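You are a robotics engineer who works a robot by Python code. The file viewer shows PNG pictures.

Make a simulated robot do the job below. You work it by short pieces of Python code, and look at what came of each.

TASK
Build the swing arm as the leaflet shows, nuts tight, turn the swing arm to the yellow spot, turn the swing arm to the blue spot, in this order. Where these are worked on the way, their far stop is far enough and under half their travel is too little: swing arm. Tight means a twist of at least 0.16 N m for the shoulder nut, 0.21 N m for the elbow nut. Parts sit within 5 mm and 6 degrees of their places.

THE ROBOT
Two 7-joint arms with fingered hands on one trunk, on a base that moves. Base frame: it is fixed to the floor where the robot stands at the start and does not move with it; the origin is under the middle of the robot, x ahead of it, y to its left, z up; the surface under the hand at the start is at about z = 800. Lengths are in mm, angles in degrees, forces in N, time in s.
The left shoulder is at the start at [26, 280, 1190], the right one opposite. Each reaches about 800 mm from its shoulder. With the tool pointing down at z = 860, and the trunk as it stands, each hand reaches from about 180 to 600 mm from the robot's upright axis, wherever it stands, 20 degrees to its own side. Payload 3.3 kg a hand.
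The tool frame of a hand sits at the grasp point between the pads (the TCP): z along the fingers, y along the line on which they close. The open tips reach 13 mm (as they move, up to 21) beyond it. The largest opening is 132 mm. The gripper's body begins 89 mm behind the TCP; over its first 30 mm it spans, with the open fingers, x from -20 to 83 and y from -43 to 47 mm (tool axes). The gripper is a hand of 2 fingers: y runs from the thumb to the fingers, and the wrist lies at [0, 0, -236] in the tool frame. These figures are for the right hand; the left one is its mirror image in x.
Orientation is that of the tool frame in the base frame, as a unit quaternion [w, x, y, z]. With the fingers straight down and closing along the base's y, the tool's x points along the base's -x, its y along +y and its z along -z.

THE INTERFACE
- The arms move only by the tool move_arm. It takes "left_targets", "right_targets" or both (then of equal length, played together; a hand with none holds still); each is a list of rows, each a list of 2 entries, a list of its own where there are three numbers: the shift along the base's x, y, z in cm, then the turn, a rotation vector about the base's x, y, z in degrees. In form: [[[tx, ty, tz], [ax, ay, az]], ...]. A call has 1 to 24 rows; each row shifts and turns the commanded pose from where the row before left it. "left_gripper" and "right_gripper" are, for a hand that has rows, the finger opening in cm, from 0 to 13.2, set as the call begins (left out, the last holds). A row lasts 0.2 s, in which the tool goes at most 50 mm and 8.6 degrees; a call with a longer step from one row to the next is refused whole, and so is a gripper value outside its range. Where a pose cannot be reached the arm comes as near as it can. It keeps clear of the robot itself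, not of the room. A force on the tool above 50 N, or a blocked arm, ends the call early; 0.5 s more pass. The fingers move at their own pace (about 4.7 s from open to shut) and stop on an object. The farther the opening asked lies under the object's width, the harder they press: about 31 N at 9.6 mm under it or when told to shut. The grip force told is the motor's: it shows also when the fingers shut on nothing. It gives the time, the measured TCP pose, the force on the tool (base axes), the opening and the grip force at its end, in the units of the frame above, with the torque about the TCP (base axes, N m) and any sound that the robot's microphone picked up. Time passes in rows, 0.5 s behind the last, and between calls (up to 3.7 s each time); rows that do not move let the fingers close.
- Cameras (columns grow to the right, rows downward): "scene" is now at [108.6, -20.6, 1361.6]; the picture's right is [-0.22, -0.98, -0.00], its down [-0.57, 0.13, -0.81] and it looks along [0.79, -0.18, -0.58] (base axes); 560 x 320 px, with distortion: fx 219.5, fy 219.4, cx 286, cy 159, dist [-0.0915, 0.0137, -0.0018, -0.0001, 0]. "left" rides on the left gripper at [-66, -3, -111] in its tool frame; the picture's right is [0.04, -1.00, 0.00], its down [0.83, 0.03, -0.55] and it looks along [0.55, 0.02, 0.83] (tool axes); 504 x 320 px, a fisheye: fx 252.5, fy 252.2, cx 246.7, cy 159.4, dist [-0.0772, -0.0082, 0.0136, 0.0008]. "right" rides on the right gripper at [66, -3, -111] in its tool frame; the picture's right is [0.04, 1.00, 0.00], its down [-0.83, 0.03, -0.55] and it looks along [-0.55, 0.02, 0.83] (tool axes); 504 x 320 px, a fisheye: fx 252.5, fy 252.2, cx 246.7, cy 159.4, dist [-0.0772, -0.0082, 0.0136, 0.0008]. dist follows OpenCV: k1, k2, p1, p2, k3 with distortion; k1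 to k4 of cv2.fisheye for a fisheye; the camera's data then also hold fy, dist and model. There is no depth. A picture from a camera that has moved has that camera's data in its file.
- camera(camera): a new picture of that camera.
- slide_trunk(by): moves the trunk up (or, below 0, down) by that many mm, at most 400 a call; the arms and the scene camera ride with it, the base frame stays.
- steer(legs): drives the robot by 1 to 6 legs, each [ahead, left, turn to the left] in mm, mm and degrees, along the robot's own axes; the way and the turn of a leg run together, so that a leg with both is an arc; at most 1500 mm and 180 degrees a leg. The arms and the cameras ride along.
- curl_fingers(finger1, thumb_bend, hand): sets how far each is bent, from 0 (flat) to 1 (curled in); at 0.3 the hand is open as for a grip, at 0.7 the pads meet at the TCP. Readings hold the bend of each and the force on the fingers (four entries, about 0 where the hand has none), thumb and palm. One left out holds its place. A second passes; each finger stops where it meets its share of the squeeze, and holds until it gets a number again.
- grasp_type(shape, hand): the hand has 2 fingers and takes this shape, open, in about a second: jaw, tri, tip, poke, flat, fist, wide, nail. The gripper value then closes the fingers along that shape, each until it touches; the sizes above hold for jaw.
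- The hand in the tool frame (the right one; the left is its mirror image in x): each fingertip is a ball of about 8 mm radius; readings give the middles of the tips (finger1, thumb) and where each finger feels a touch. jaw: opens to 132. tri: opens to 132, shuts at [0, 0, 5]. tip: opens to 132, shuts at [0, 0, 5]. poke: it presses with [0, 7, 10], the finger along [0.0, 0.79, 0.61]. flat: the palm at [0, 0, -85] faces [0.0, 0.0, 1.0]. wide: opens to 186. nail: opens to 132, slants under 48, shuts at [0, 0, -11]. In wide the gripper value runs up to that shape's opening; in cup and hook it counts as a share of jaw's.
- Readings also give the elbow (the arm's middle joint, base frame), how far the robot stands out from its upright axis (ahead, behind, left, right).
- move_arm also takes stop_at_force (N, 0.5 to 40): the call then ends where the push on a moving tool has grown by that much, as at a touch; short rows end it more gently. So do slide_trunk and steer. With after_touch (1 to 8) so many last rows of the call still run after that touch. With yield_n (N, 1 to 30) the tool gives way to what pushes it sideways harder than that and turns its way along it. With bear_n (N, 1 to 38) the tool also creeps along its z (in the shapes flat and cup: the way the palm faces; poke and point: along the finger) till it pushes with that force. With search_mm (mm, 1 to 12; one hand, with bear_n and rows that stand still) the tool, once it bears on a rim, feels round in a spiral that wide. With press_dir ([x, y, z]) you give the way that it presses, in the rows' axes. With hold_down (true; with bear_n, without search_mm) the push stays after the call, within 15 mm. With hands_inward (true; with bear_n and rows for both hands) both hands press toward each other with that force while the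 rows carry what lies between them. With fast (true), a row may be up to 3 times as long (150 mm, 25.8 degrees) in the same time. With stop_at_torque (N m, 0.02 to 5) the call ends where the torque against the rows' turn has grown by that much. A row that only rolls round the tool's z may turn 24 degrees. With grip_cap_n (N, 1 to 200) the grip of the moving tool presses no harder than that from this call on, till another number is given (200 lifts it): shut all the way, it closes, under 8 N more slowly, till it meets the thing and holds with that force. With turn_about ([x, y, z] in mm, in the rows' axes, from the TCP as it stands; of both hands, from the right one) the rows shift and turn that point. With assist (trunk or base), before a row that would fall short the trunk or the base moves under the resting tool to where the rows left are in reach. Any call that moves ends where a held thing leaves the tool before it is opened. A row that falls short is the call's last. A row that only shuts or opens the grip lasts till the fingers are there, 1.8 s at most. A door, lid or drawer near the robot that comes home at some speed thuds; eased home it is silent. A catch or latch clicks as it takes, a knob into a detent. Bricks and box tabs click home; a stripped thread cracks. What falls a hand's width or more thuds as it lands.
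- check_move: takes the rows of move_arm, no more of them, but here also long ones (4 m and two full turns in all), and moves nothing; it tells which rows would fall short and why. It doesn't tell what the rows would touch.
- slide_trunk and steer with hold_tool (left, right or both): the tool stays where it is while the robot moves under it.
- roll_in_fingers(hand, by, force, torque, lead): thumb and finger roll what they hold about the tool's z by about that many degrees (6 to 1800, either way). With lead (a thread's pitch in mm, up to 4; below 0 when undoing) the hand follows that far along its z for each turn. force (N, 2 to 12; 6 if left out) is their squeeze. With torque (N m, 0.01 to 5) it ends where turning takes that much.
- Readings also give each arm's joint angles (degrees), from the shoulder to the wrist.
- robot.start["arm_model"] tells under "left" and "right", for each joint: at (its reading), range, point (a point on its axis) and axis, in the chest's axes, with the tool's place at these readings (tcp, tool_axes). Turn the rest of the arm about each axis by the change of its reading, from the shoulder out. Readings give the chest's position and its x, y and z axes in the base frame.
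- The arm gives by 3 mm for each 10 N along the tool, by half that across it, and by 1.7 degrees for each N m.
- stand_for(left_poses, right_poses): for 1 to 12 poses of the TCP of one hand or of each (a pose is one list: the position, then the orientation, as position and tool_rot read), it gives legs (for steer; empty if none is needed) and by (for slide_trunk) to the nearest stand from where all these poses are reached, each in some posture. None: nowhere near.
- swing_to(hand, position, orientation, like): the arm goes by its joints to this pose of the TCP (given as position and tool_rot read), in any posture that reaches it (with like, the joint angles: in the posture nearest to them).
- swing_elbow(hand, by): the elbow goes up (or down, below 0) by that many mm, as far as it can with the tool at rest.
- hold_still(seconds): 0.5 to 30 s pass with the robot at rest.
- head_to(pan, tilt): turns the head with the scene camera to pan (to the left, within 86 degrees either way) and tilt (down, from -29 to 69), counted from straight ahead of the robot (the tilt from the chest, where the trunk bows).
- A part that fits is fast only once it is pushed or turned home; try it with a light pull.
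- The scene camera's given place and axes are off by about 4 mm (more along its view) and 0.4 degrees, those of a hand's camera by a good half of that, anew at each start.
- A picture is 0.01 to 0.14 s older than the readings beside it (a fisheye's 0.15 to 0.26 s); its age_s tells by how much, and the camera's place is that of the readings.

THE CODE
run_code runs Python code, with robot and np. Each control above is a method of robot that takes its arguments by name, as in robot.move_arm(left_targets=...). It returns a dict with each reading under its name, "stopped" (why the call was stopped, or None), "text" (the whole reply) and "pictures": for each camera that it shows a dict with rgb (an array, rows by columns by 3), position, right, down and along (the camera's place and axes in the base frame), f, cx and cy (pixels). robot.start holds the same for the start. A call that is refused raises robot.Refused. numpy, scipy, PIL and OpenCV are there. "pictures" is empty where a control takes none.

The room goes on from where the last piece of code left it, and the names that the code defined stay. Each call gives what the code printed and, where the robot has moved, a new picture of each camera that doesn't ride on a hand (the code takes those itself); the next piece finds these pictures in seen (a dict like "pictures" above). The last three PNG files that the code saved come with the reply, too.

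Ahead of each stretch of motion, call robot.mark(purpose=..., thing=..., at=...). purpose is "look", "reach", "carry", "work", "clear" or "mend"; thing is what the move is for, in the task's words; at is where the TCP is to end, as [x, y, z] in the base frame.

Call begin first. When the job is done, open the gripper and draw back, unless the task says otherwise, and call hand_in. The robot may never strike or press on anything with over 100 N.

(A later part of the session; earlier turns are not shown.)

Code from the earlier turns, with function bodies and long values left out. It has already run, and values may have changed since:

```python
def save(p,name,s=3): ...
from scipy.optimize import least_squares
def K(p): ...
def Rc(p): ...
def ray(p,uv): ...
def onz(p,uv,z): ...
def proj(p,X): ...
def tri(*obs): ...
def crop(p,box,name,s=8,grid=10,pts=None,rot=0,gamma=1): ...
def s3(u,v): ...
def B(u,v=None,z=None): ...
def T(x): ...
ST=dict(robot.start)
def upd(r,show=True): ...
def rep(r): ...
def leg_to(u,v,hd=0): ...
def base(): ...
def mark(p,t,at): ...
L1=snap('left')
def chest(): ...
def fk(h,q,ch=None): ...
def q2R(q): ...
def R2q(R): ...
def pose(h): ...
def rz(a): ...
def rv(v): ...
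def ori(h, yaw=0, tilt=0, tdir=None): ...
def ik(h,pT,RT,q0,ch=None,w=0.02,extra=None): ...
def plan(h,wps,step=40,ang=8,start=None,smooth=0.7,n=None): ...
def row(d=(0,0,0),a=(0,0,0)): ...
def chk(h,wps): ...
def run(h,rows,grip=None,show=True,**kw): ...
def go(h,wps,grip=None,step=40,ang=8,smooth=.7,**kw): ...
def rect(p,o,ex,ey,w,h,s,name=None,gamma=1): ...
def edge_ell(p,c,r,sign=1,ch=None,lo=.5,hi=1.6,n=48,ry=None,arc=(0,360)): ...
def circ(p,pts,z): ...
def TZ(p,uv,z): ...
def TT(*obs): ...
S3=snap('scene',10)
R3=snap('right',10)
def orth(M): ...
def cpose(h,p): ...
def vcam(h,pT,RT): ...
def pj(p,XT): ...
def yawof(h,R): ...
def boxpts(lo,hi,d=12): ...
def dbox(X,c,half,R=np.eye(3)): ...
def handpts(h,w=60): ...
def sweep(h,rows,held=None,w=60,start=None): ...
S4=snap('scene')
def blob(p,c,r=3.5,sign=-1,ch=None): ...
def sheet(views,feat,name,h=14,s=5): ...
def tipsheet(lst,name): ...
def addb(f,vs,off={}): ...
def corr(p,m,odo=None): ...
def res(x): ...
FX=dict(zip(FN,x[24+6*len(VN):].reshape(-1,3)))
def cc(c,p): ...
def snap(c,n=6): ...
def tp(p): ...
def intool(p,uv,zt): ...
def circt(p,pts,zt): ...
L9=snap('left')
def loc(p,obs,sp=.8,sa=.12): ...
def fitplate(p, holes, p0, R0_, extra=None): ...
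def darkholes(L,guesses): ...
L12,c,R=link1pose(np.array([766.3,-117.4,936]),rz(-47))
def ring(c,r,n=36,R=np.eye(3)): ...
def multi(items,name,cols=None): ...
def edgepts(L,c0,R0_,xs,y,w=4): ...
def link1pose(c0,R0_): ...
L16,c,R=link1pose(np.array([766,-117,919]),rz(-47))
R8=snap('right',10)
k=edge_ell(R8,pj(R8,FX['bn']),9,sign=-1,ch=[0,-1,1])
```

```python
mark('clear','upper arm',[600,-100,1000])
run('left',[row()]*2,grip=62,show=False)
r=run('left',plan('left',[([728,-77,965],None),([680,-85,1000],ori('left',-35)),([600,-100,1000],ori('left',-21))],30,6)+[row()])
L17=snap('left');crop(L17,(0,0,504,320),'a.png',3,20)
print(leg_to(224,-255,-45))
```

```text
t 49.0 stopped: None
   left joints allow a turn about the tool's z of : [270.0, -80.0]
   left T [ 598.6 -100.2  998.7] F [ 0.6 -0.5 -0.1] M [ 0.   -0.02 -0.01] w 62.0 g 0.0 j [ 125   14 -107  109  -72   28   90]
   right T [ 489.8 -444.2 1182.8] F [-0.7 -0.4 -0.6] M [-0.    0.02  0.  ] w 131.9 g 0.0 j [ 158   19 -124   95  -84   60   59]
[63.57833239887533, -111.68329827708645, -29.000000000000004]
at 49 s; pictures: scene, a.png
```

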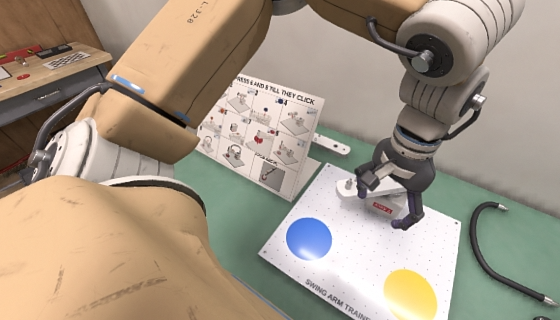

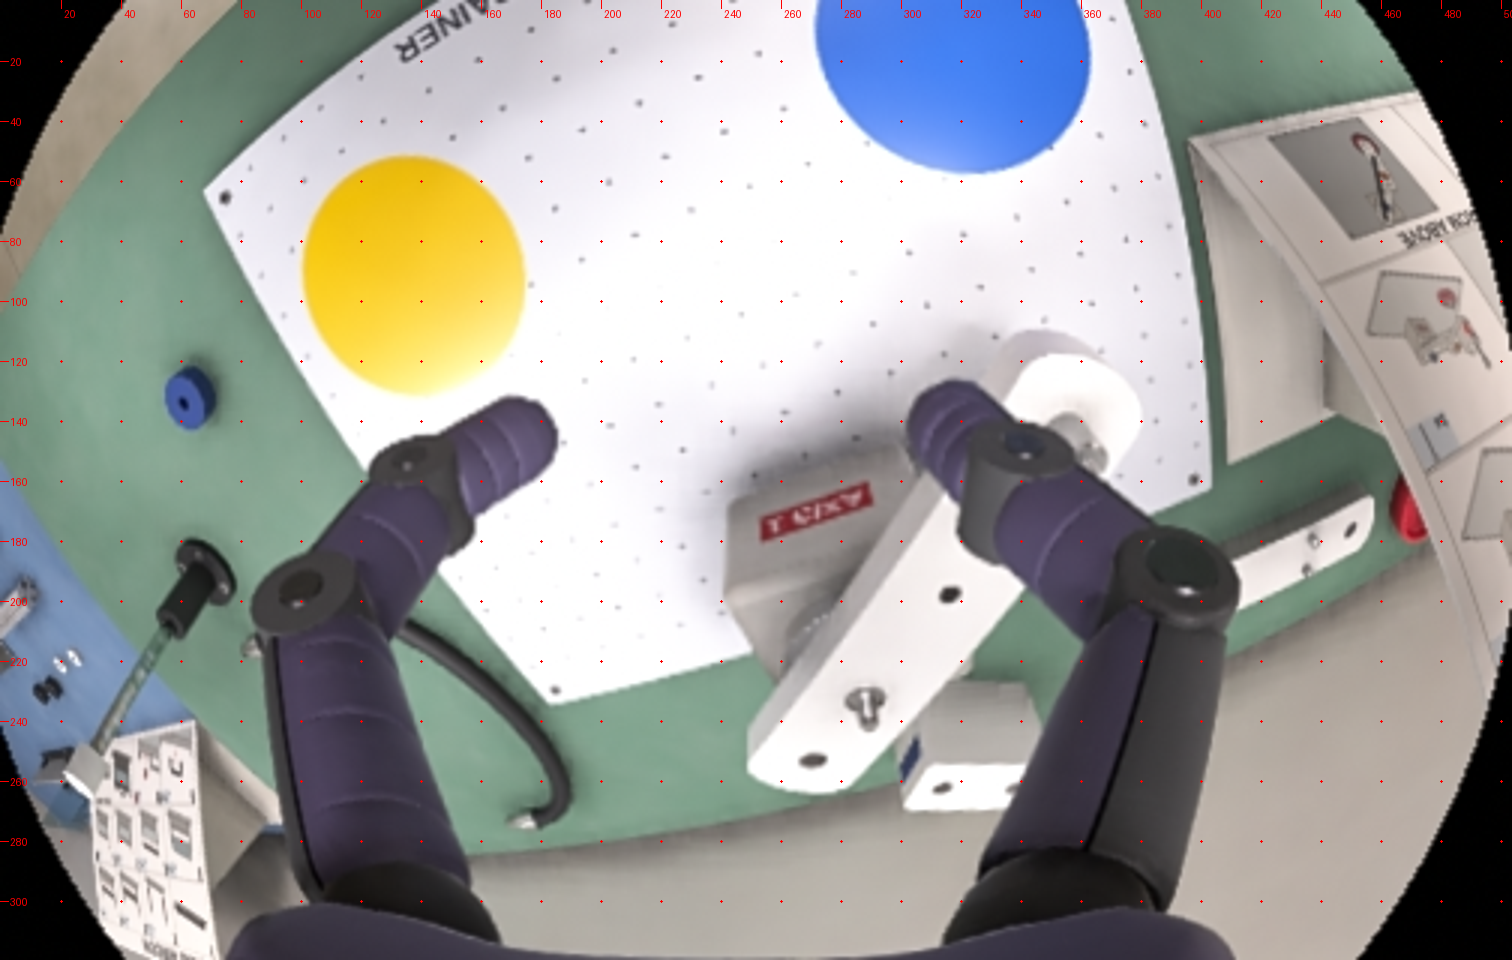

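```python
L17=snap('left')
print([TZ(L1,s3(*uv),802)[:2] for uv in[(500,287),(800,274),(1100,288)]])
mark('reach','shoulder nut',[541,-415,817])
upd(robot.grasp_type(shape='tip',hand='left'),False)
r=upd(robot.steer(legs=[leg_to(218,-250,-45)]));print(base(),r['text'][-200:])
chk('left',[([541,-415,870],ori('left',-45)),([541,-415,817],None),([600,-330,960],None),([766,-117,960],ori('left',-20)),([766,-117,934],None)])
```

```text
[array([379.13, 192.16]), array([377.77, -41.63]), array([ 376.32, -293.41])]
t 52.2 stopped: None
   left T [ 561.9 -400.3  999.7] F [0.2 0.5 0.4] M [ 0.04 -0.01  0.02] w 131.9 g 0.0 j [ 125   14 -107  109  -72   28   90]
   right T [ 304.2 -652.2 1181.8] F [ 0.3 -0.8 -0.8] M [ 0.02 -0.01 -0.04] w 131.9 g 0.1 j [ 158   19 -124   95  -84   60   59]
(array([ 225.3, -253.9]), np.float64(-44.3)) tands out: [388.0, 310.0, 381.0, 427.0]
chest position: [160.5, -308.3, 1187.9]
chest axes: [[0.521, -0.853, -0.0309], [0.8534, 0.5212, 0.0007], [0.0155, -0.0267, 0.9995]]
head pan, tilt: [50.1, 44.9]
left hand would fall short: row 4 (row 4: joint 3, 5 at its end (1 is at the shoulder); short by 8.0 mm and 1.0 degrees; another posture of the arm reaches the last pose; with assist the robot looks for a place from which the rows are in reach)
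left fingertips at the last pose, as now bent (base frame): [[672.0, -363.0, 927.0], [756.0, -241.0, 927.0]]
at 52 s; pictures: scene
```

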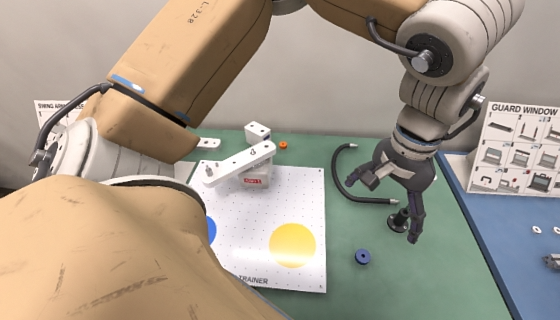

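```python
cp,cR=chest(); sh=T(fk('left',ST['left_joint angles'])[2][1]);print(sh)
def reach_ok(h,p,R,ch,seeds):
    best=(9,None)
    for q0 in seeds:
        q,e,ea=ik(h,p,R,q0,ch,w=0.003)
        if e<1 and ea<.3: return q
    return None
seeds=[[120,40,-120,100,-65,10,60],[40,20,0,100,0,90,0]]
for az in(-70,-10,25):
  for dz in(100,0,-100,-200,-300):
    s=''
    for d in(120,160,200,240,300,400,460,490,520,540):
        p=sh+rz(az)@[d,0,dz-236]
        s+=''.join(c_ if reach_ok('left',p,ori('left',az),(cp,cR),[sd]) is not None else '.' for c_,sd in zip('AB',seeds))+' '
    print(az,dz,s)
```

```text
[ 440.1   -69.46 1188.19]
-70 100 .. .. .. A. A. A. A. A. .. .. 
-70 0 .. .. .. A. A. A. A. A. A. .. 
-70 -100 .. .. .. A. A. A. A. A. A. .. 
-70 -200 A. A. A. A. A. A. A. A. .. .. 
-70 -300 A. A. A. A. A. A. .. .. .. .. 
-10 100 .. .. .. .. .. .. .. .. .. .. 
-10 0 .. .. .. .. .. A. A. A. .. .. 
-10 -100 .. .. .. A. A. A. A. A. .. .. 
-10 -200 A. A. A. A. A. A. AB AB .. .. 
-10 -300 A. A. A. A. A. A. A. .. .. .. 
25 100 .. .. .. .. .B .. .. .. .B .B 
25 0 .. .. .. .B AB A. A. A. A. A. 
25 -100 .. .. .. A. A. A. A. A. A. .. 
25 -200 A. A. A. A. A. A. A. A. A. .. 
25 -300 A. A. A. A. A. A. A. .. .. ..
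at 52 s; pictures: none, as the robot has not moved
```

```python
r=run('left',plan('left',[([548,-410,920],ori('left',-47)),([541.3,-415.1,838],ori('left',-45))],22,6)+[row()]*2,grip=52)
```

```text
t 54.6 stopped: None
   left_mean force : [-0.14, -0.28, -0.48]
   right_mean force : [0.27, 0.08, 0.08]
   left joints allow a turn about the tool's z of : [280.0, -80.0]
   left T [ 541.8 -413.6  836.8] F [-0.1 -0.7  0. ] M [0.02 0.   0.  ] w 51.4 g 0.0 j [ 103    5 -117  104  -62    5   96]
   right T [ 304.6 -651.8 1181.9] F [0.1 0.2 0.8] M [ 0.01 -0.01 -0.01] w 131.9 g 0.0 j [ 158   19 -124   95  -84   60   59]
at 55 s; pictures: scene
```

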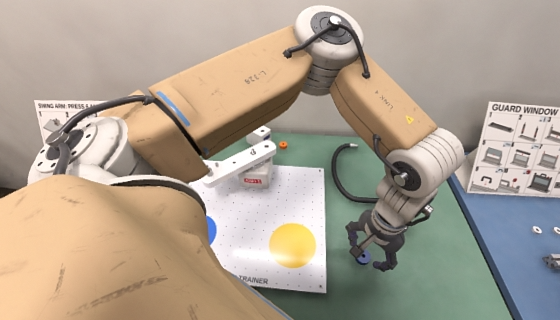

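```python
L18=snap('left');pt,Rt=tp(L18);print(pt,pose('left')[0],ST['left_fingertips'],Rt[:,2].round(3).tolist())
def nutfit(L,c0,r,ch,sign=-1):
    uv=pj(L,c0);o=pj(L,ring(c0,r));rx=np.ptp(o[:,0])/2;ry=np.ptp(o[:,1])/2
    return edge_ell(L,uv,rx,sign=sign,ch=ch,ry=ry,lo=.8,hi=1.2),edge_ell(L,blob(L,uv,9),rx*4/r,ry=ry*4/r)
ko,ki=nutfit(L18,[541.3,-415.1,816.5],17.6,[0,-.5,1])
for z in(815,817):print(circ(L18,ko[1],z),circ(L18,ki[1],z))
crop(L18,(170,60,330,200),'a.png',7,10,pts=np.vstack([ko[1],ki[1],pj(L18,ring([*circ(L18,ko[1],816)[:2],802],17.6))]))
```

```text
[ 542.23 -412.39  836.6 ] [ 541.84 -413.58  836.8 ] [[0.5, 33.2, 5.1], [0.3, -34.0, 4.7]] [0.004, 0.004, -1.0]
[ 544.29 -414.59   17.76] [ 544.5  -414.75    4.78]
[ 543.6  -413.8    17.49] [ 543.81 -413.96    4.71]
at 55 s; pictures: a.png
```

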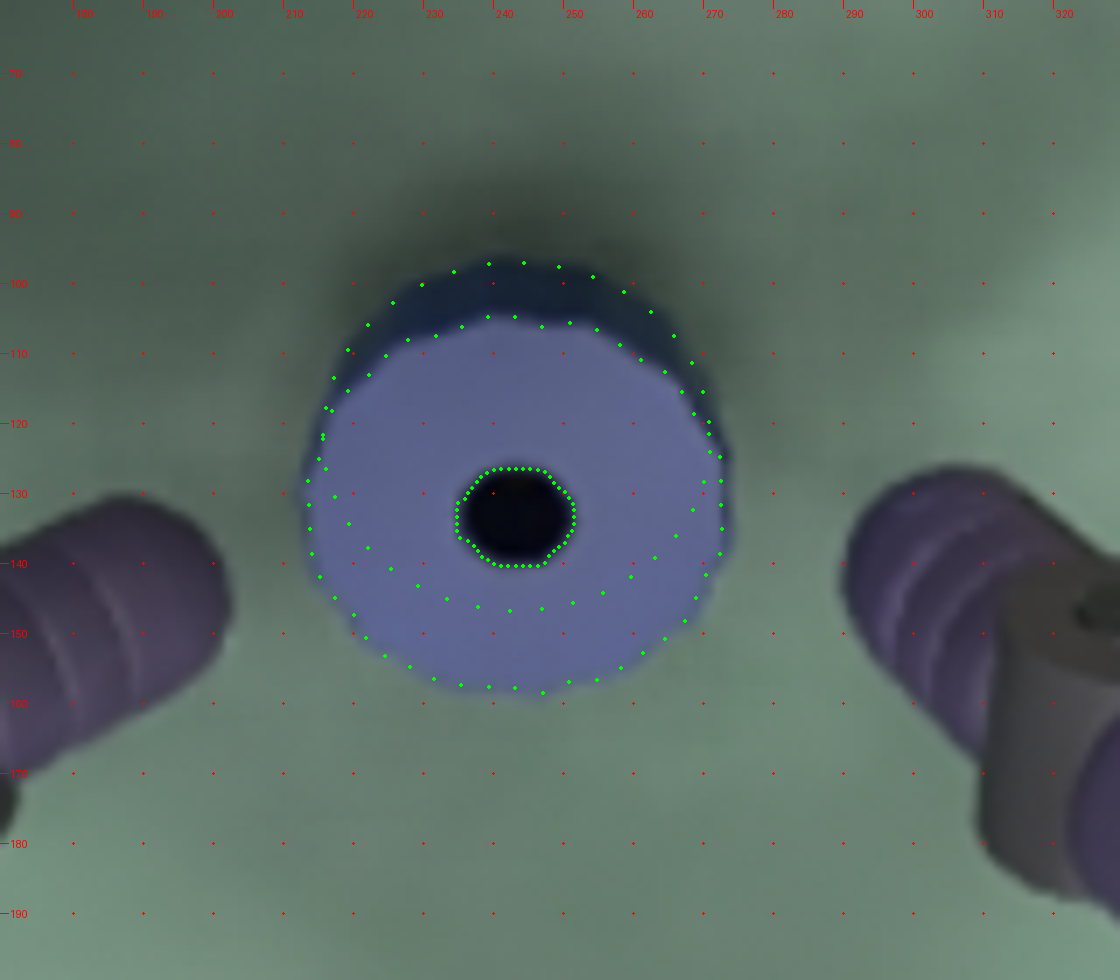

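```python
r=run('left',[row((1.6,-1.7,-10)),row((0,0,-7)),row((0,0,-4))]+[row()]*2,stop_at_force=4)
L19=snap('left');pt2,Rt2=tp(L19);print(pt2)
ko2,ki2=nutfit(L19,[544,-414,816],17.6,[0,-.5,1])
print(TT((L18,ki[0]),(L19,ki2[0])))
for z in(-2,0,2):print(z,circt(L19,ko2[1],z),circt(L19,ki2[1],z),circt(L18,ko[1],z+21),circt(L18,ki[1],z+21))
crop(L19,(170,80,330,220),'a.png',7,10,pts=np.vstack([ko2[1],ki2[1]]))
```

```text
t 56.0 stopped: None
   left_mean force : [-0.1, -0.29, -0.04]
   right_mean force : [0.29, -0.29, 0.3]
   left joints allow a turn about the tool's z of : [280.0, -80.0]
   left T [ 543.7 -416.6  814.5] F [ 0.5 -0.2 -0.6] M [0.02 0.   0.01] w 51.6 g 0.1 j [ 100    5 -119  101  -61    3   94]
   right T [ 304.6 -651.7 1181.9] F [ 1.  -1.2  0.2] M [0.01 0.   0.01] w 131.9 g 0.1 j [ 158   19 -124   95  -84   60   59]
[ 542.6  -417.76  814.63]
(array([ 539.35, -411.19,  826.58]), [[-2.8, 0.0], [3.3, -0.0]])
-2 [-1.11 -0.56 17.57] [-0.99 -0.46  4.71] [ 1.66  0.12 17.41] [1.92 0.07 4.69]
0 [ 0.08 -0.49 17.89] [ 0.21 -0.38  4.8 ] [ 2.7   0.19 17.68] [2.96 0.14 4.76]
2 [ 1.27 -0.41 18.21] [ 1.4  -0.3   4.88] [ 3.74  0.27 17.95] [4.01 0.21 4.83]
at 56 s; pictures: scene, a.png
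```

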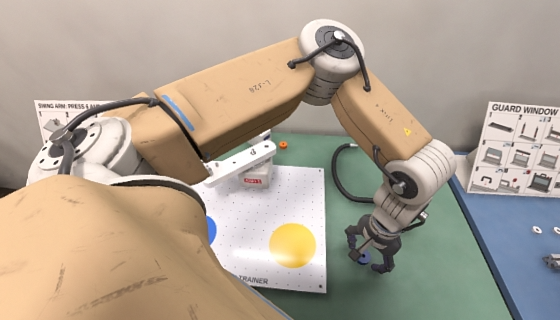

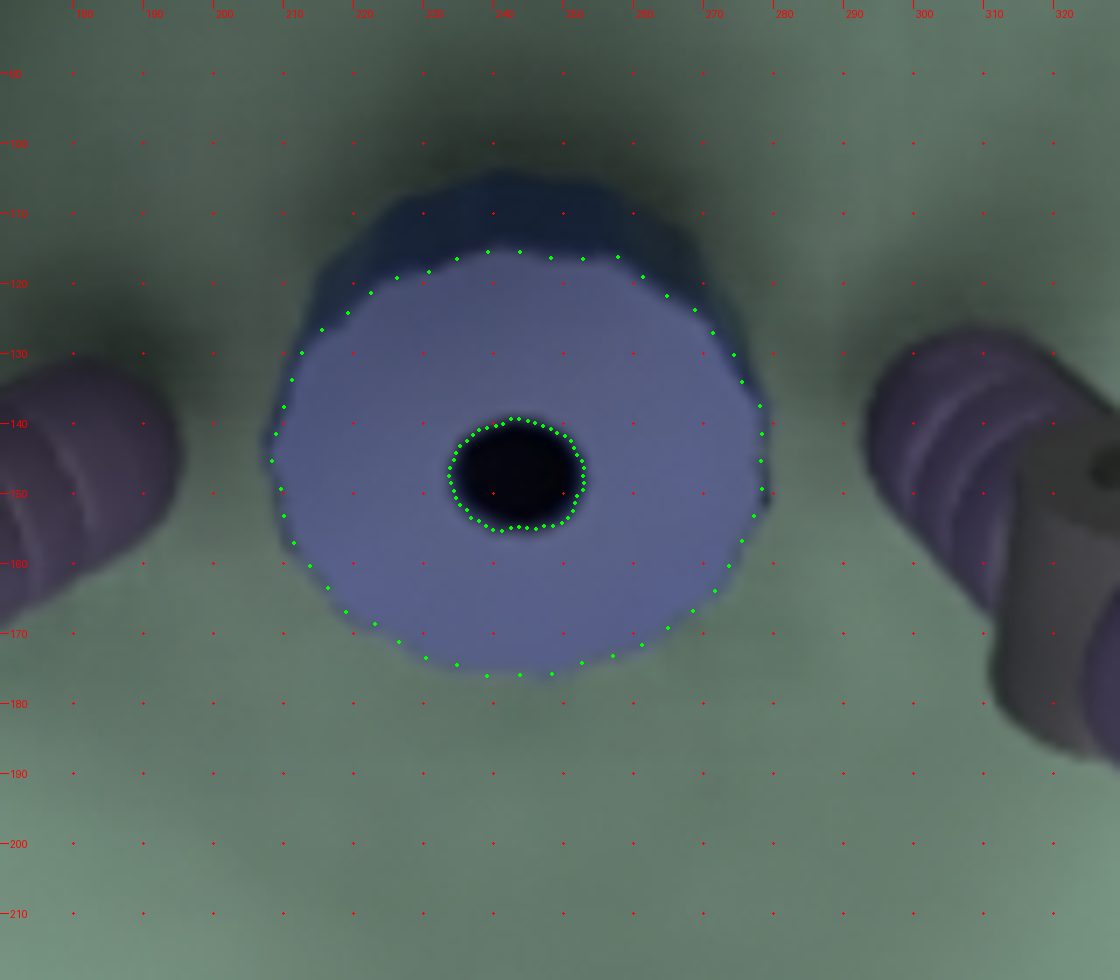

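```python
r=run('left',[row((0,0,.7))]+[row()]*4,grip=28,grip_cap_n=14)
if 30<r['left_width']<38:
    mark('carry','shoulder nut',[766,-117,947])
    r=upd(robot.slide_trunk(by=160))
    W=[([620,-300,975],ori('left',-35)),([750,-150,968],ori('left',-8))]
    chk('left',W+[([766,-117,955],None),([766,-117,932],None)])
    print(pj(vcam('left',*W[-1]),[[766,-117,934],[766,-117,919]]))
```

```text
t 58.4 stopped: None
   left_mean force : [-0.09, 0.01, -0.07]
   left_touch : [[-1.5, 18.2, 5.1], [-2.1, -18.2, 3.3]]
   right_mean force : [-0.04, 0.05, 0.1]
   left joints allow a turn about the tool's z of : [280.0, -80.0]
   left T [ 544.5 -415.5  815.5] F [ 0.6 -0.   0.3] M [0.01 0.   0.03] w 31.7 g 9.1 j [ 100    5 -119  101  -61    3   94]
   right T [ 304.6 -651.7 1181.9] F [ 0.2  0.9 -0.3] M [ 0.02 -0.03  0.03] w 131.9 g 0.0 j [ 158   19 -124   95  -84   60   59]
t 60.9 stopped: None
   left_touch : [[-0.8, 18.0, 4.1], [-2.1, -17.3, 3.4]]
   left T [ 543.9 -416.7  974.9] F [-0.6  0.3  0.1] M [-0.    0.02 -0.01] w 31.1 g 9.7 j [ 84   9 -96  95 -83  -7  85]
   right T [ 304.7 -653.5 1341.1] F [0.6 0.2 0.5] M [ 0.03  0.02 -0.02] w 131.9 g 0.1 j [ 157   19 -125   94  -84   60   58]
every row is in reach
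left fingertips at the last pose, as now bent (base frame): [[704.0, -323.0, 928.0], [722.0, -280.0, 929.0]]
[[299.93 133.94]
 [296.08 124.15]]
at 61 s; pictures: scene
```

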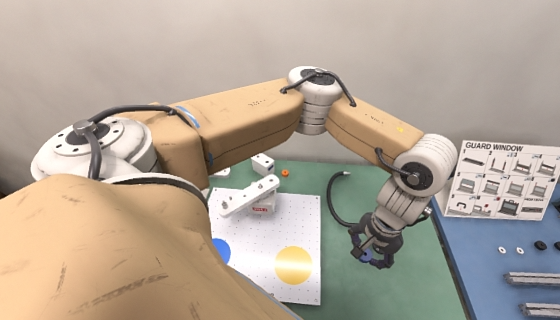

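```python
STUD=np.array([765.6,-116.8,919.5]);Ry=ori('left',40)
pre=STUD+rz(40)@[-48,0,36]
W=[([620,-290,975],ori('left',-5)),(STUD+rz(40)@[-85,0,45],ori('left',32)),(pre,Ry)]
rows=plan('left',W,35,7);print(robot.check_move(left_targets=rows)['text'])
r=run('left',rows+[row()]*2)
```

```text
every row is in reach
left fingertips at the last pose, as now bent (base frame): [[679.0, -343.0, 951.0], [659.0, -301.0, 952.0]]
t 64.9 stopped: None
   left_mean force : [-0.01, 0.03, -0.29]
   left_touch : [[-1.3, 17.4, 5.5], [-1.7, -18.0, 3.9]]
   right_mean force : [-0.05, 0.15, 0.0]
   left joints allow a turn about the tool's z of : [300.0, -40.0]
   left T [ 728.7 -147.3  956. ] F [-0.5 -0.   0. ] M [-0.04 -0.01 -0.03] w 31.4 g 11.8 j [  94   69 -117  115  -68   -9  128]
   right T [ 304.8 -651.7 1343.2] F [0.4 0.6 1. ] M [ 0.03 -0.03  0.01] w 131.9 g 0.2 j [ 157   19 -125   94  -84   60   58]
at 65 s; pictures: scene
```

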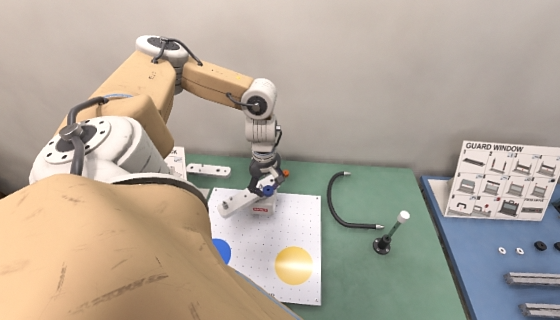

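```python
L20=snap('left');pt,Rt=tp(L20);print(pt,pose('left')[0],Rt[:,2].round(3).tolist(),yawof('left',Rt))
crop(L20,(0,0,504,320),'a.png',3,20)
crop(L20,(190,90,300,210),'b.png',9,5,pts=pj(L20,np.vstack([ring(STUD,8),ring(STUD+[0,0,14.5],3.2,16)])))
```

```text
[ 729.07 -148.48  956.94] [ 728.66 -147.29  956.  ] [0.007, 0.004, -1.0] 40.10385138705333
at 65 s; pictures: a.png, b.png
```

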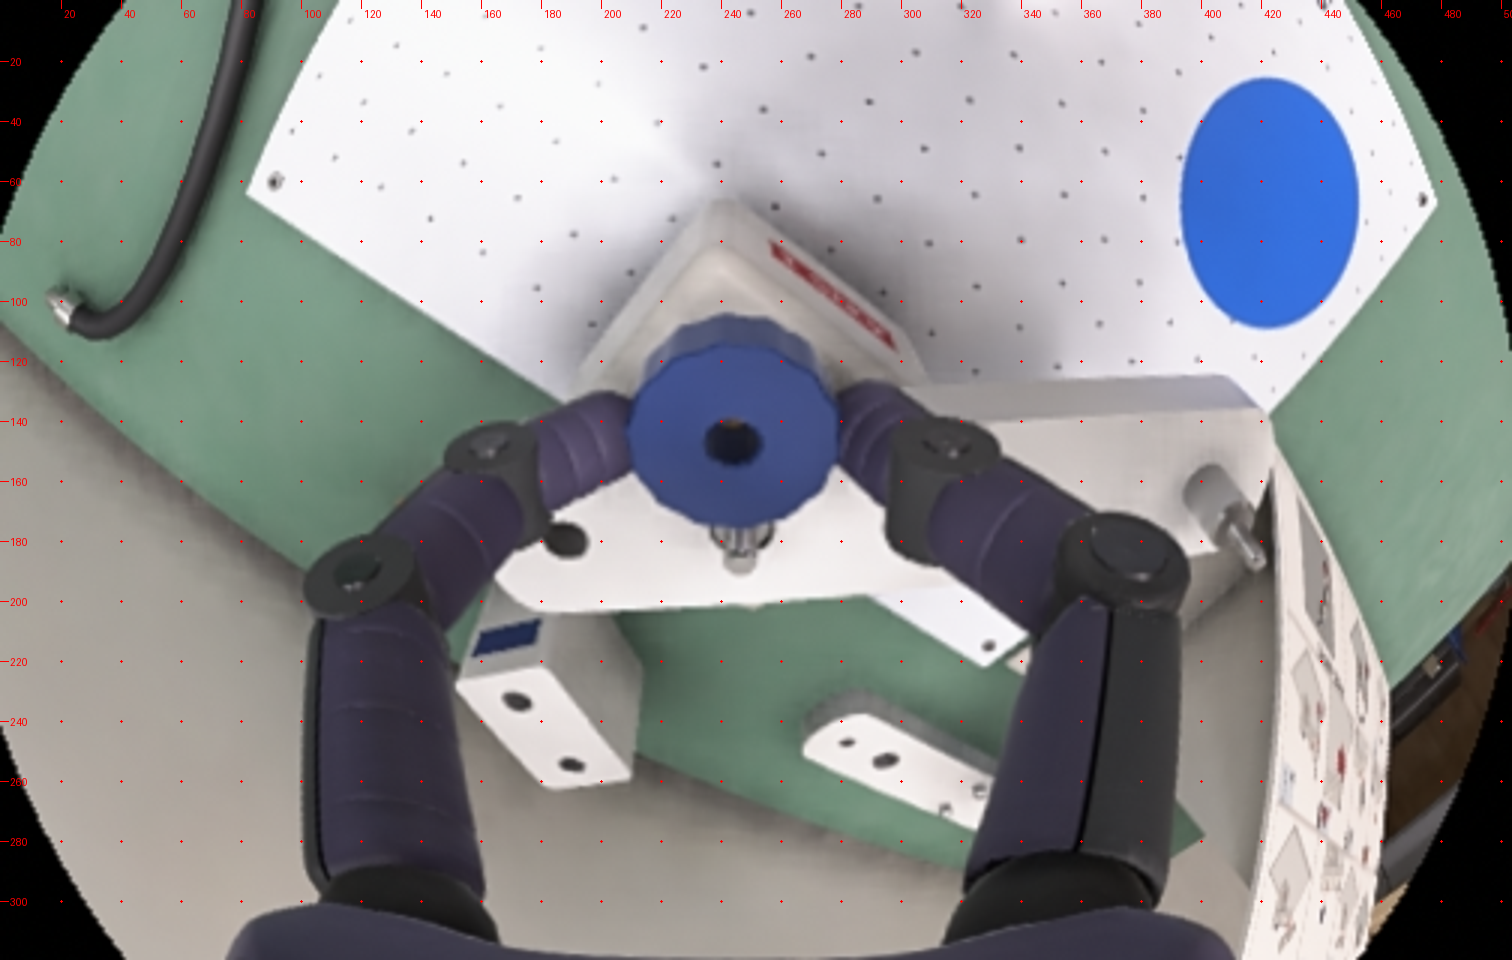

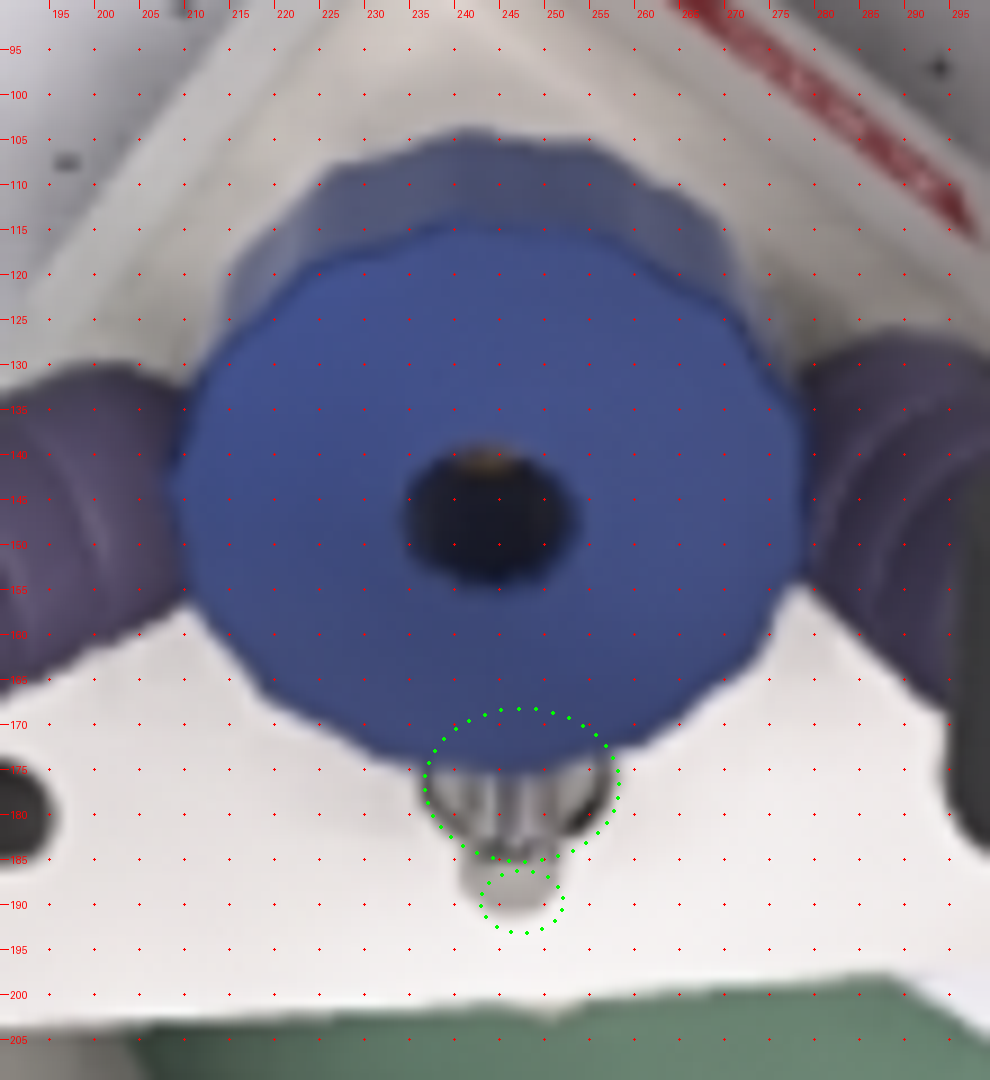

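```python
ki=edge_ell(L20,(244,146.8),9.5,ry=8,ch=[-1,0,1]);nh=circt(L20,ki[1],-.7);print(nh)
sb=TZ(L20,(246.6,176.2),920);nb=pt+Rt@[nh[0],nh[1],13.3];d=sb-nb;print(sb,nb,d)
r=run('left',[row((d[0]/3,d[1]/3,-1))]*3+[row((0,0,-2))],show=False)
r=run('left',[row((0,0,-1.2))]*14,stop_at_force=3)
```

```text
[-0.62 -0.47  4.45]
[ 765.14 -118.01  920.  ] [ 728.38 -148.46  943.63] [ 36.76  30.45 -23.63]
t 67.7 stopped: stopped in row 6 (left hand): the force on the tool changed by as much as was asked; the commanded pose now lies on the row's line, as far along as the tool got
   left_touch : [[-0.4, 17.4, 5.0], [-1.8, -17.6, 4.6]]
   left joints allow a turn about the tool's z of : [290.0, -50.0]
   stopped in row 6 (left hand) : the force on the tool changed by as much as was asked; the commanded pose now lies on the row's line, as far along as the tool got
   left T [ 763.4 -118.   948.4] F [1.  0.9 0.6] M [ 0.   -0.02  0.01] w 31.4 g 11.2 j [  93   73 -117  106  -66   -6  116]
   right T [ 304.9 -651.6 1343.2] F [-0.7  0.   0.5] M [-0.01 -0.    0.01] w 131.9 g 0.0 j [ 157   19 -125   94  -84   60   58]
at 68 s; pictures: scene
```

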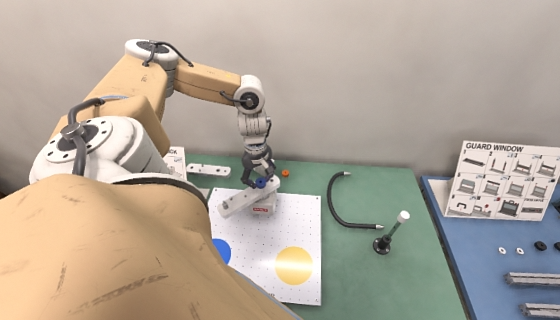

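```python
L21=snap('left');pt,Rt=tp(L21);print(pt,pose('left')[0])
crop(L21,(150,80,340,230),'a.png',7,10,pts=pj(L21,np.vstack([ring(STUD+[0,0,13],3.2,16),ring(STUD+rz(-47)@[45.3,0,0],6.1)])))
S8=snap('scene');u_,v_=pj(S8,STUD).astype(int);crop(S8,(u_-40,v_-40,u_+40,v_+30),'b.png',10,0)
```

```text
[ 764.72 -118.21  948.15] [ 763.4 -118.   948.4]
at 68 s; pictures: a.png, b.png
```

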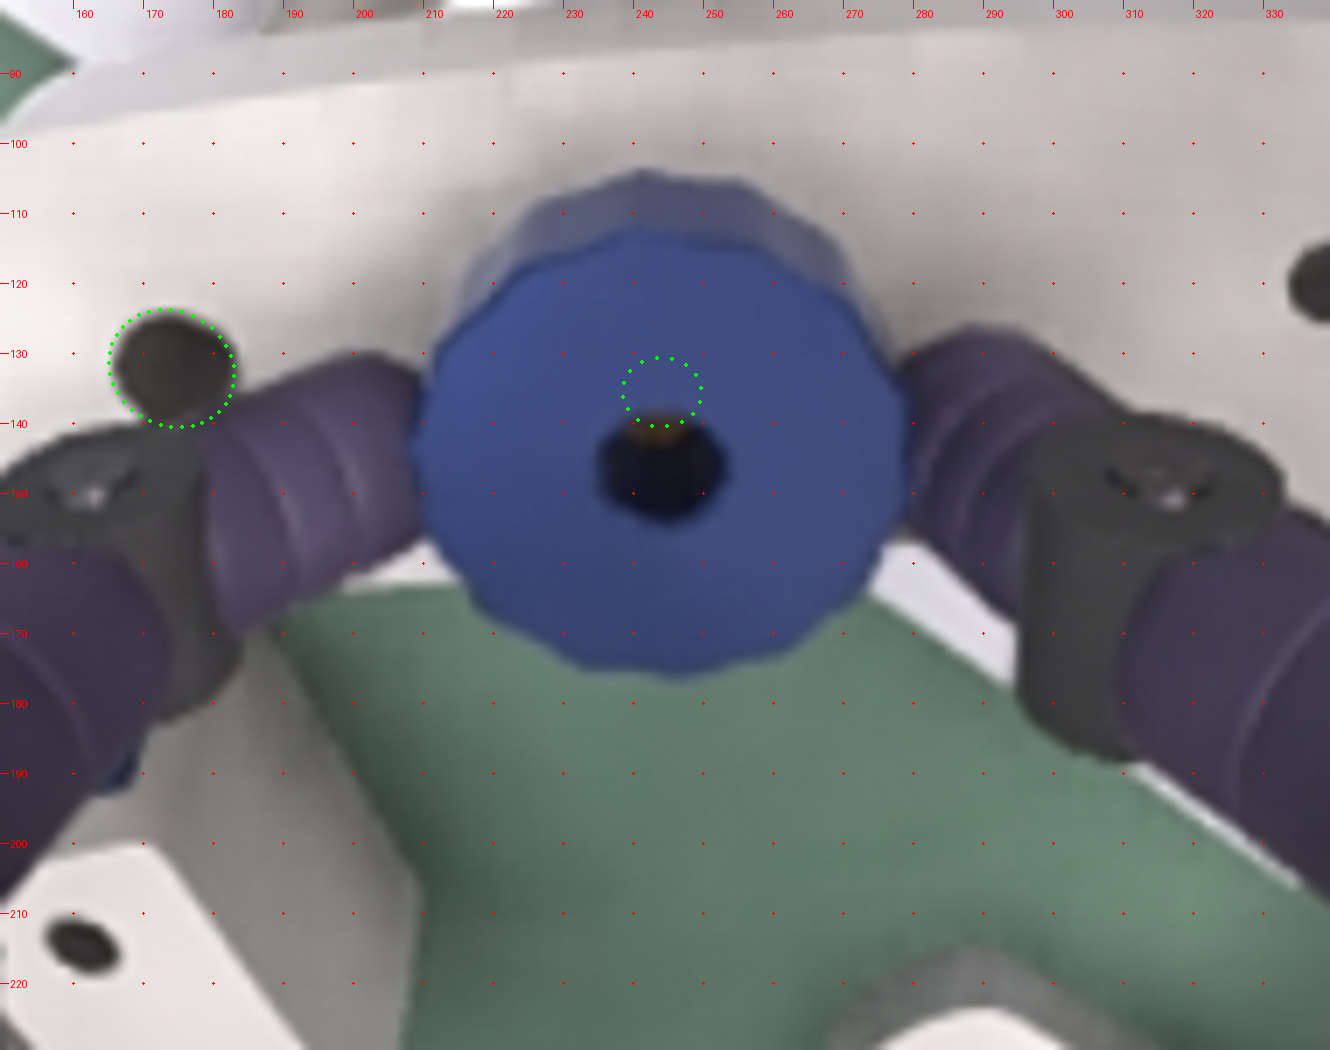

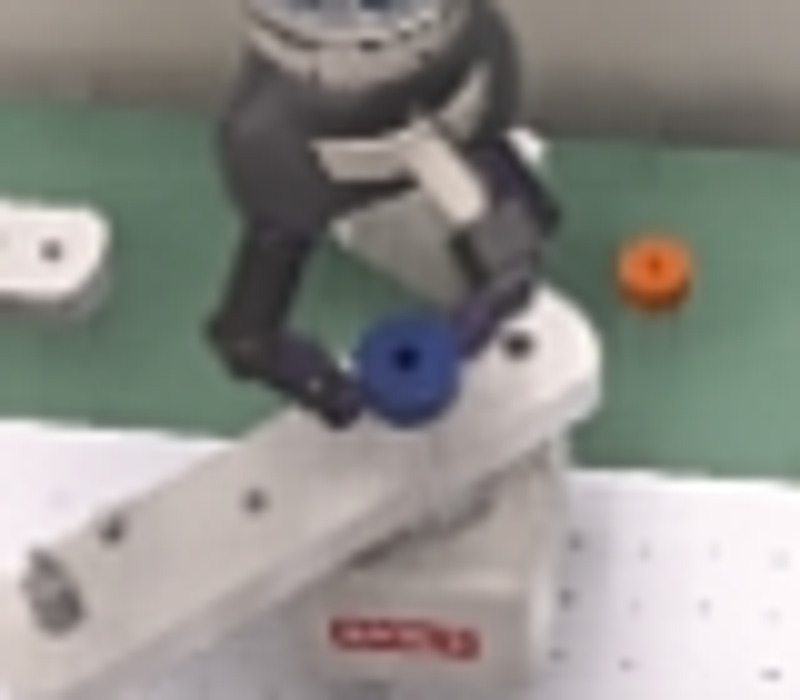

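```python
def fitflat(p,holes,c0,yaw0,lines=[],zprior=None):
    o=T(p['position']);rays=[np.array([T(ray(p,q)) for q in k[2]]) for k in holes];lr=[np.array([T(ray(p,q)) for q in k[1]]) for k in lines]
    def f(x):
        R=rz(x[3]);c=x[:3];e=[];oo=R.T@(o-c)
        for k,D in zip(holes,rays):
            dd=D@R;X=oo+dd*(-oo[2]/dd[:,2:3]);e.append(np.hypot(*(X[:,:2]-k[0]).T)-k[1])
        for k,D in zip(lines,lr):
            dd=D@R;X=oo+dd*(-oo[2]/dd[:,2:3]);e.append(X[:,1]-k[0])
        if zprior is not None: e.append([(x[2]-zprior)*3])
        return np.concatenate(e)/.15
    s=least_squares(f,[*c0,yaw0],loss='cauchy');return s.x[:3],s.x[3],np.median(abs(s.fun))*.15
def holeedge(L,C,rr,lo=.65,hi=1.45,**kw):
    uv=pj(L,C);o=pj(L,ring(C,rr));return edge_ell(L,uv,np.ptp(o[:,0])/2,ry=np.ptp(o[:,1])/2,lo=lo,hi=hi,**kw)
def l1flat(L,c0=STUD,yaw=-47):
    hl=[((xh,0),rr,holeedge(L,c0+rz(yaw)@[xh,0,0],rr)[1]) for xh,rr in((45.3,6.1),(-60.3,4.1))]
    ln=[(y,edgepts(L,c0,rz(yaw),xs,y)) for y,xs in((-25.1,np.linspace(-60,55,16)),)]
    c,yw,e=fitflat(L,hl,c0,yaw,[]);pt,Rt=tp(L);print(c,yw,e,'in tool',Rt.T@(c-pt),'delta',c-pt)
    crop(L,(130,60,370,230),'a.png',6,10,pts=np.vstack([k[2] for k in hl]));return c,yw
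c,yw=l1flat(L21)
ko=edge_ell(L21,(243.7,144.3),35,sign=-1,ch=[-1,0,1],ry=32,lo=.9,hi=1.1);ki=edge_ell(L21,(244,146),9.3,ry=8,ch=[-1,0,1])
cn,Rn_,e=fitplate(L21,[((0,0),17.75,ko[1]),((0,0),4.6,ki[1])],pt,rz(40));print(Rt.T@(cn-pt),Rt.T@Rn_[:,2],e)
```

```text
[ 765.29 -116.42  919.68] -46.93983689693259 0.1254180907444069 in tool [ 1.48 -0.97 28.48] delta [  0.57   1.79 -28.47]
[-1.79 -0.72 -2.19] [-0.06 -0.   -1.  ] 0.3336436757406458
at 68 s; pictures: a.png
```

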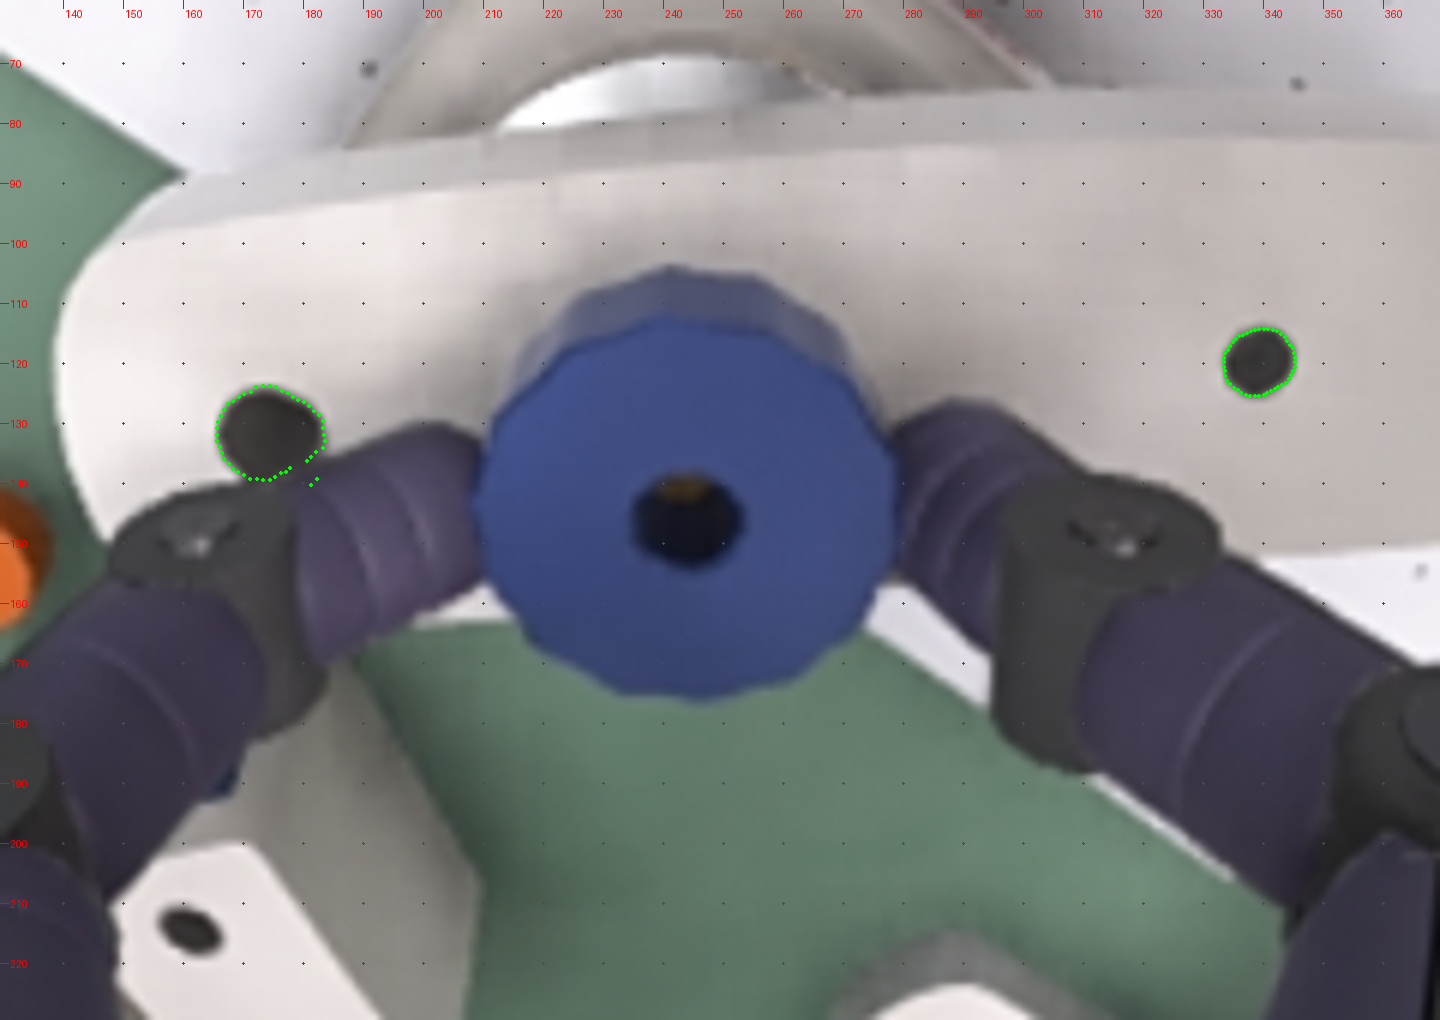

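```python
d=Rt@[2.0,-.3,0]
r=run('left',[row((d[0],d[1],0))]+[row()]*2+[row((0,0,-.8))]*8,stop_at_force=3)
r=upd(robot.hold_still(seconds=.5))
L22=snap('left');c,yw=l1flat(L22);pt,Rt=tp(L22)
def nutpose(L,c0,r,ch,rin=4.6):
    pt,Rt=tp(L);C=pt+Rt@np.array(c0,float)
    ki=holeedge(L,C,rin,ch=ch,lo=.6,hi=1.5);o=pj(L,ring(C,r));cen=(o.max(0)+o.min(0))/2+ki[0]-pj(L,C)
    ko=edge_ell(L,cen,np.ptp(o[:,0])/2,sign=-1,ch=ch,ry=np.ptp(o[:,1])/2,lo=.85,hi=1.15)
    cn,Rn_,e=fitplate(L,[((0,0),r,ko[1]),((0,0),rin,ki[1])],C,np.eye(3));print('nut in tool',Rt.T@(cn-pt),'normal(table)',Rn_[:,2].round(3).tolist(),e,'at',cn);return cn,Rn_
nutpose(L22,[-1,-.6,-1.5],17.75,[-1,0,1]);
```

```text
t 69.3 stopped: stopped in row 6 (left hand): the force on the tool changed by as much as was asked; the commanded pose now lies on the row's line, as far along as the tool got
   left_touch : [[-1.0, 17.3, 4.8], [-1.9, -17.9, 3.5]]
   left joints allow a turn about the tool's z of : [290.0, -60.0]
   stopped in row 6 (left hand) : the force on the tool changed by as much as was asked; the commanded pose now lies on the row's line, as far along as the tool got
   left T [ 765.9 -116.   948.3] F [0.2 0.1 0.5] M [-0.01  0.01  0.  ] w 31.9 g 11.9 j [  92   74 -117  106  -66   -6  115]
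   right T [ 304.9 -651.5 1343.3] F [-0.2  0.   0.5] M [ 0.01 -0.04  0.05] w 131.9 g 0.0 j [ 157   19 -125   94  -84   60   58]
t 69.8 stopped: None
   left_mean force : [0.13, -0.35, 1.03]
   left_touch : [[-1.2, 17.2, 4.5], [-2.2, -17.9, 3.4]]
   right_mean force : [0.1, -0.1, -0.18]
   left T [ 765.9 -116.1  948.3] F [ 0.6 -0.8  0.8] M [-0.03  0.01 -0.01] w 31.9 g 12.5 j [  92   74 -117  106  -66   -6  115]
   right T [ 304.8 -651.5 1343.3] F [ 0.3 -0.3 -0.4] M [-0.03 -0.02 -0.01] w 131.9 g 0.0 j [ 157   19 -125   94  -84   60   58]
[ 765.65 -115.51  919.95] -46.75955244533705 0.07980627250669725 in tool [-0.81 -0.54 28.57] delta [ -0.9   -0.04 -28.58]
nut in tool [-1.95 -0.73 -2.62] normal(table) [-0.024, -0.016, 1.0] 0.2914966406206691 at [ 764.58 -116.17  951.15]
at 70 s; pictures: scene, a.png
```

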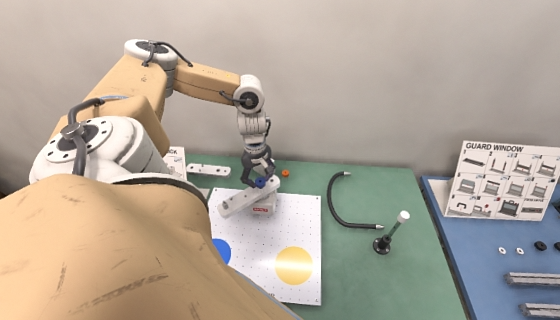

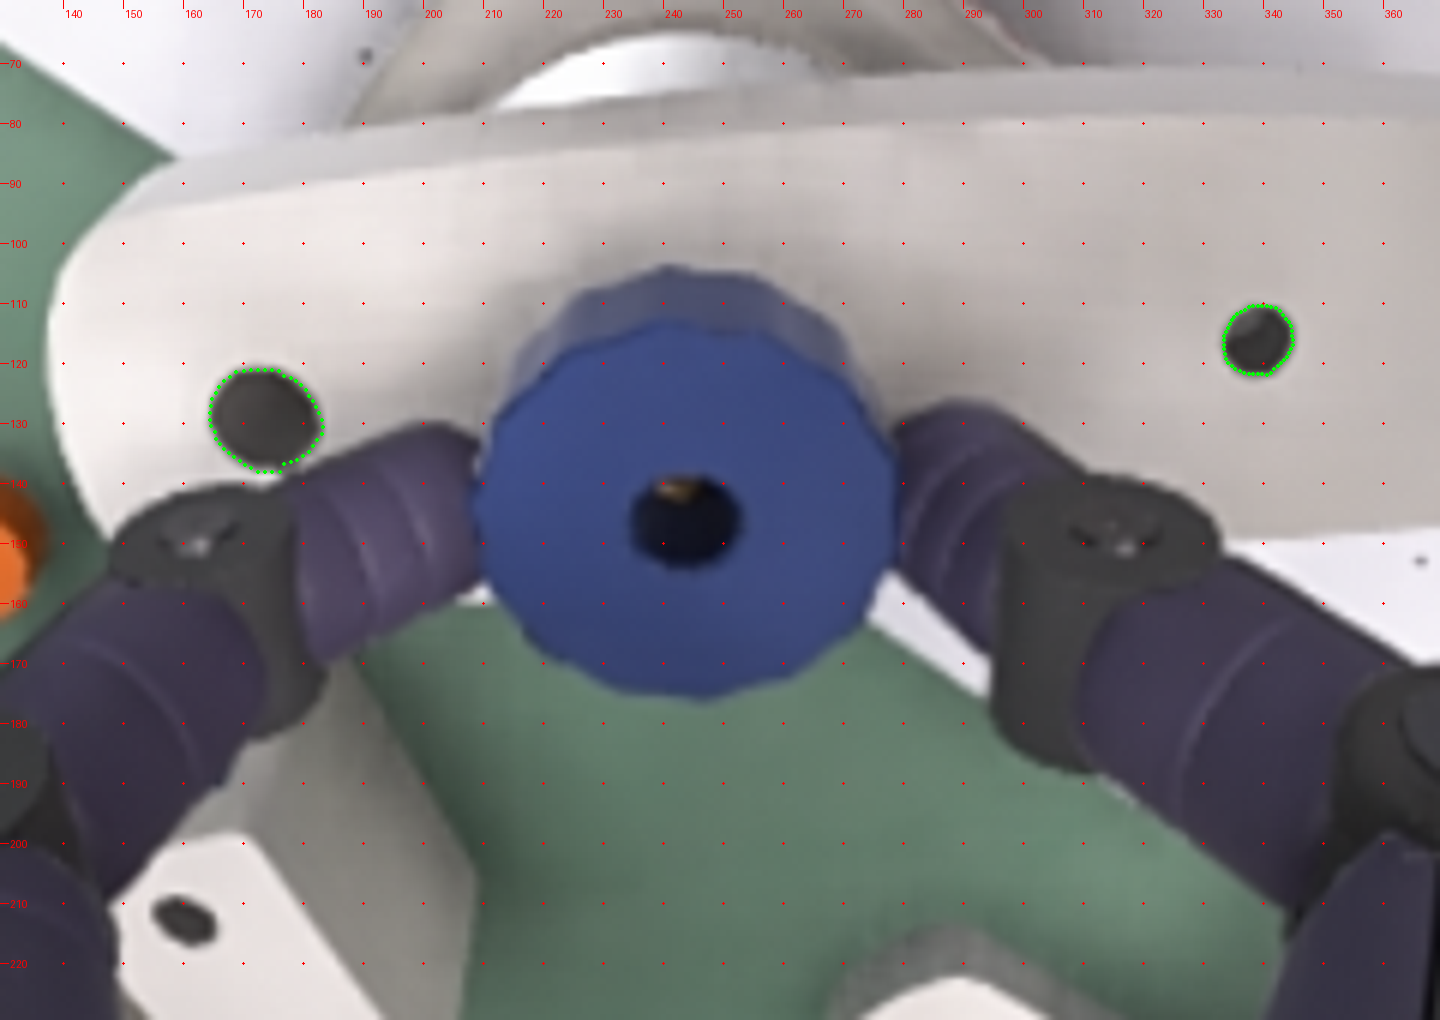

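```python
mark('work','shoulder nut',[765.6,-116.3,935])
zt=Rt[:,2]
r=run('left',[row((0,0,0),np.array([0,0,-1.])*8.5)]*1+[row((0,0,0),zt*20)]*13+[row()]*2,bear_n=2.5,stop_at_torque=0.12)
print(r['text'][-300:])
```

```text
t 73.5 stopped: None
   left_mean force : [-0.92, 1.94, 0.64]
   left_touch : [[-1.4, 16.9, 5.5], [-2.7, -18.1, 3.9]]
   right_mean force : [0.44, -0.32, -0.18]
   left joints allow a turn about the tool's z of : [20.0, -330.0]
   left T [ 765.8 -115.8  940.9] F [-1.5  2.   1.1] M [-0.02  0.01  0.01] w 31.7 g 12.7 j [  93   73 -120  105  -64   -6 -154]
   right T [ 304.6 -651.7 1343.2] F [-0.3  0.8 -0.2] M [0.01 0.01 0.  ] w 131.9 g 0.0 j [ 156   19 -125   94  -84   60   58]
 -330.0]
trunk travel left (down, up): [-629.0, 132.0]
robot x, y, heading: [155.7, -301.5, -58.6]
stands out: [385.0, 310.0, 620.0, 420.0]
chest position: [160.4, -299.7, 1346.2]
chest axes: [[0.5216, -0.8532, -0.0053], [0.8532, 0.5216, -0.0013], [0.0038, -0.0039, 1.0]]
head pan, tilt: [50.1, 44.9]
at 73 s; pictures: scene
```

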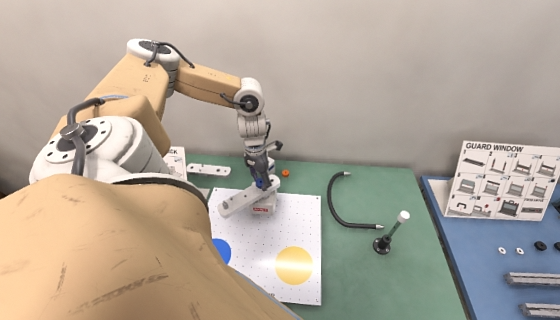

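```python
L23=snap('left');pt,Rt=tp(L23);print(pt,yawof('left',Rt),Rt[:,2].round(3).tolist())
nutpose(L23,[-1,-.6,-1.5],17.75,[-1,0,1]);crop(L23,(0,0,504,320),'a.png',3,20)
```

```text
[ 765.88 -115.57  941.38] 131.53942035734272 [0.004, 0.005, -1.0]
nut in tool [-2.89 -0.97 -3.23] normal(table) [0.059, -0.093, 0.994] 0.3626006241794709 at [ 767.06 -118.39  944.6 ]
at 73 s; pictures: a.png
```

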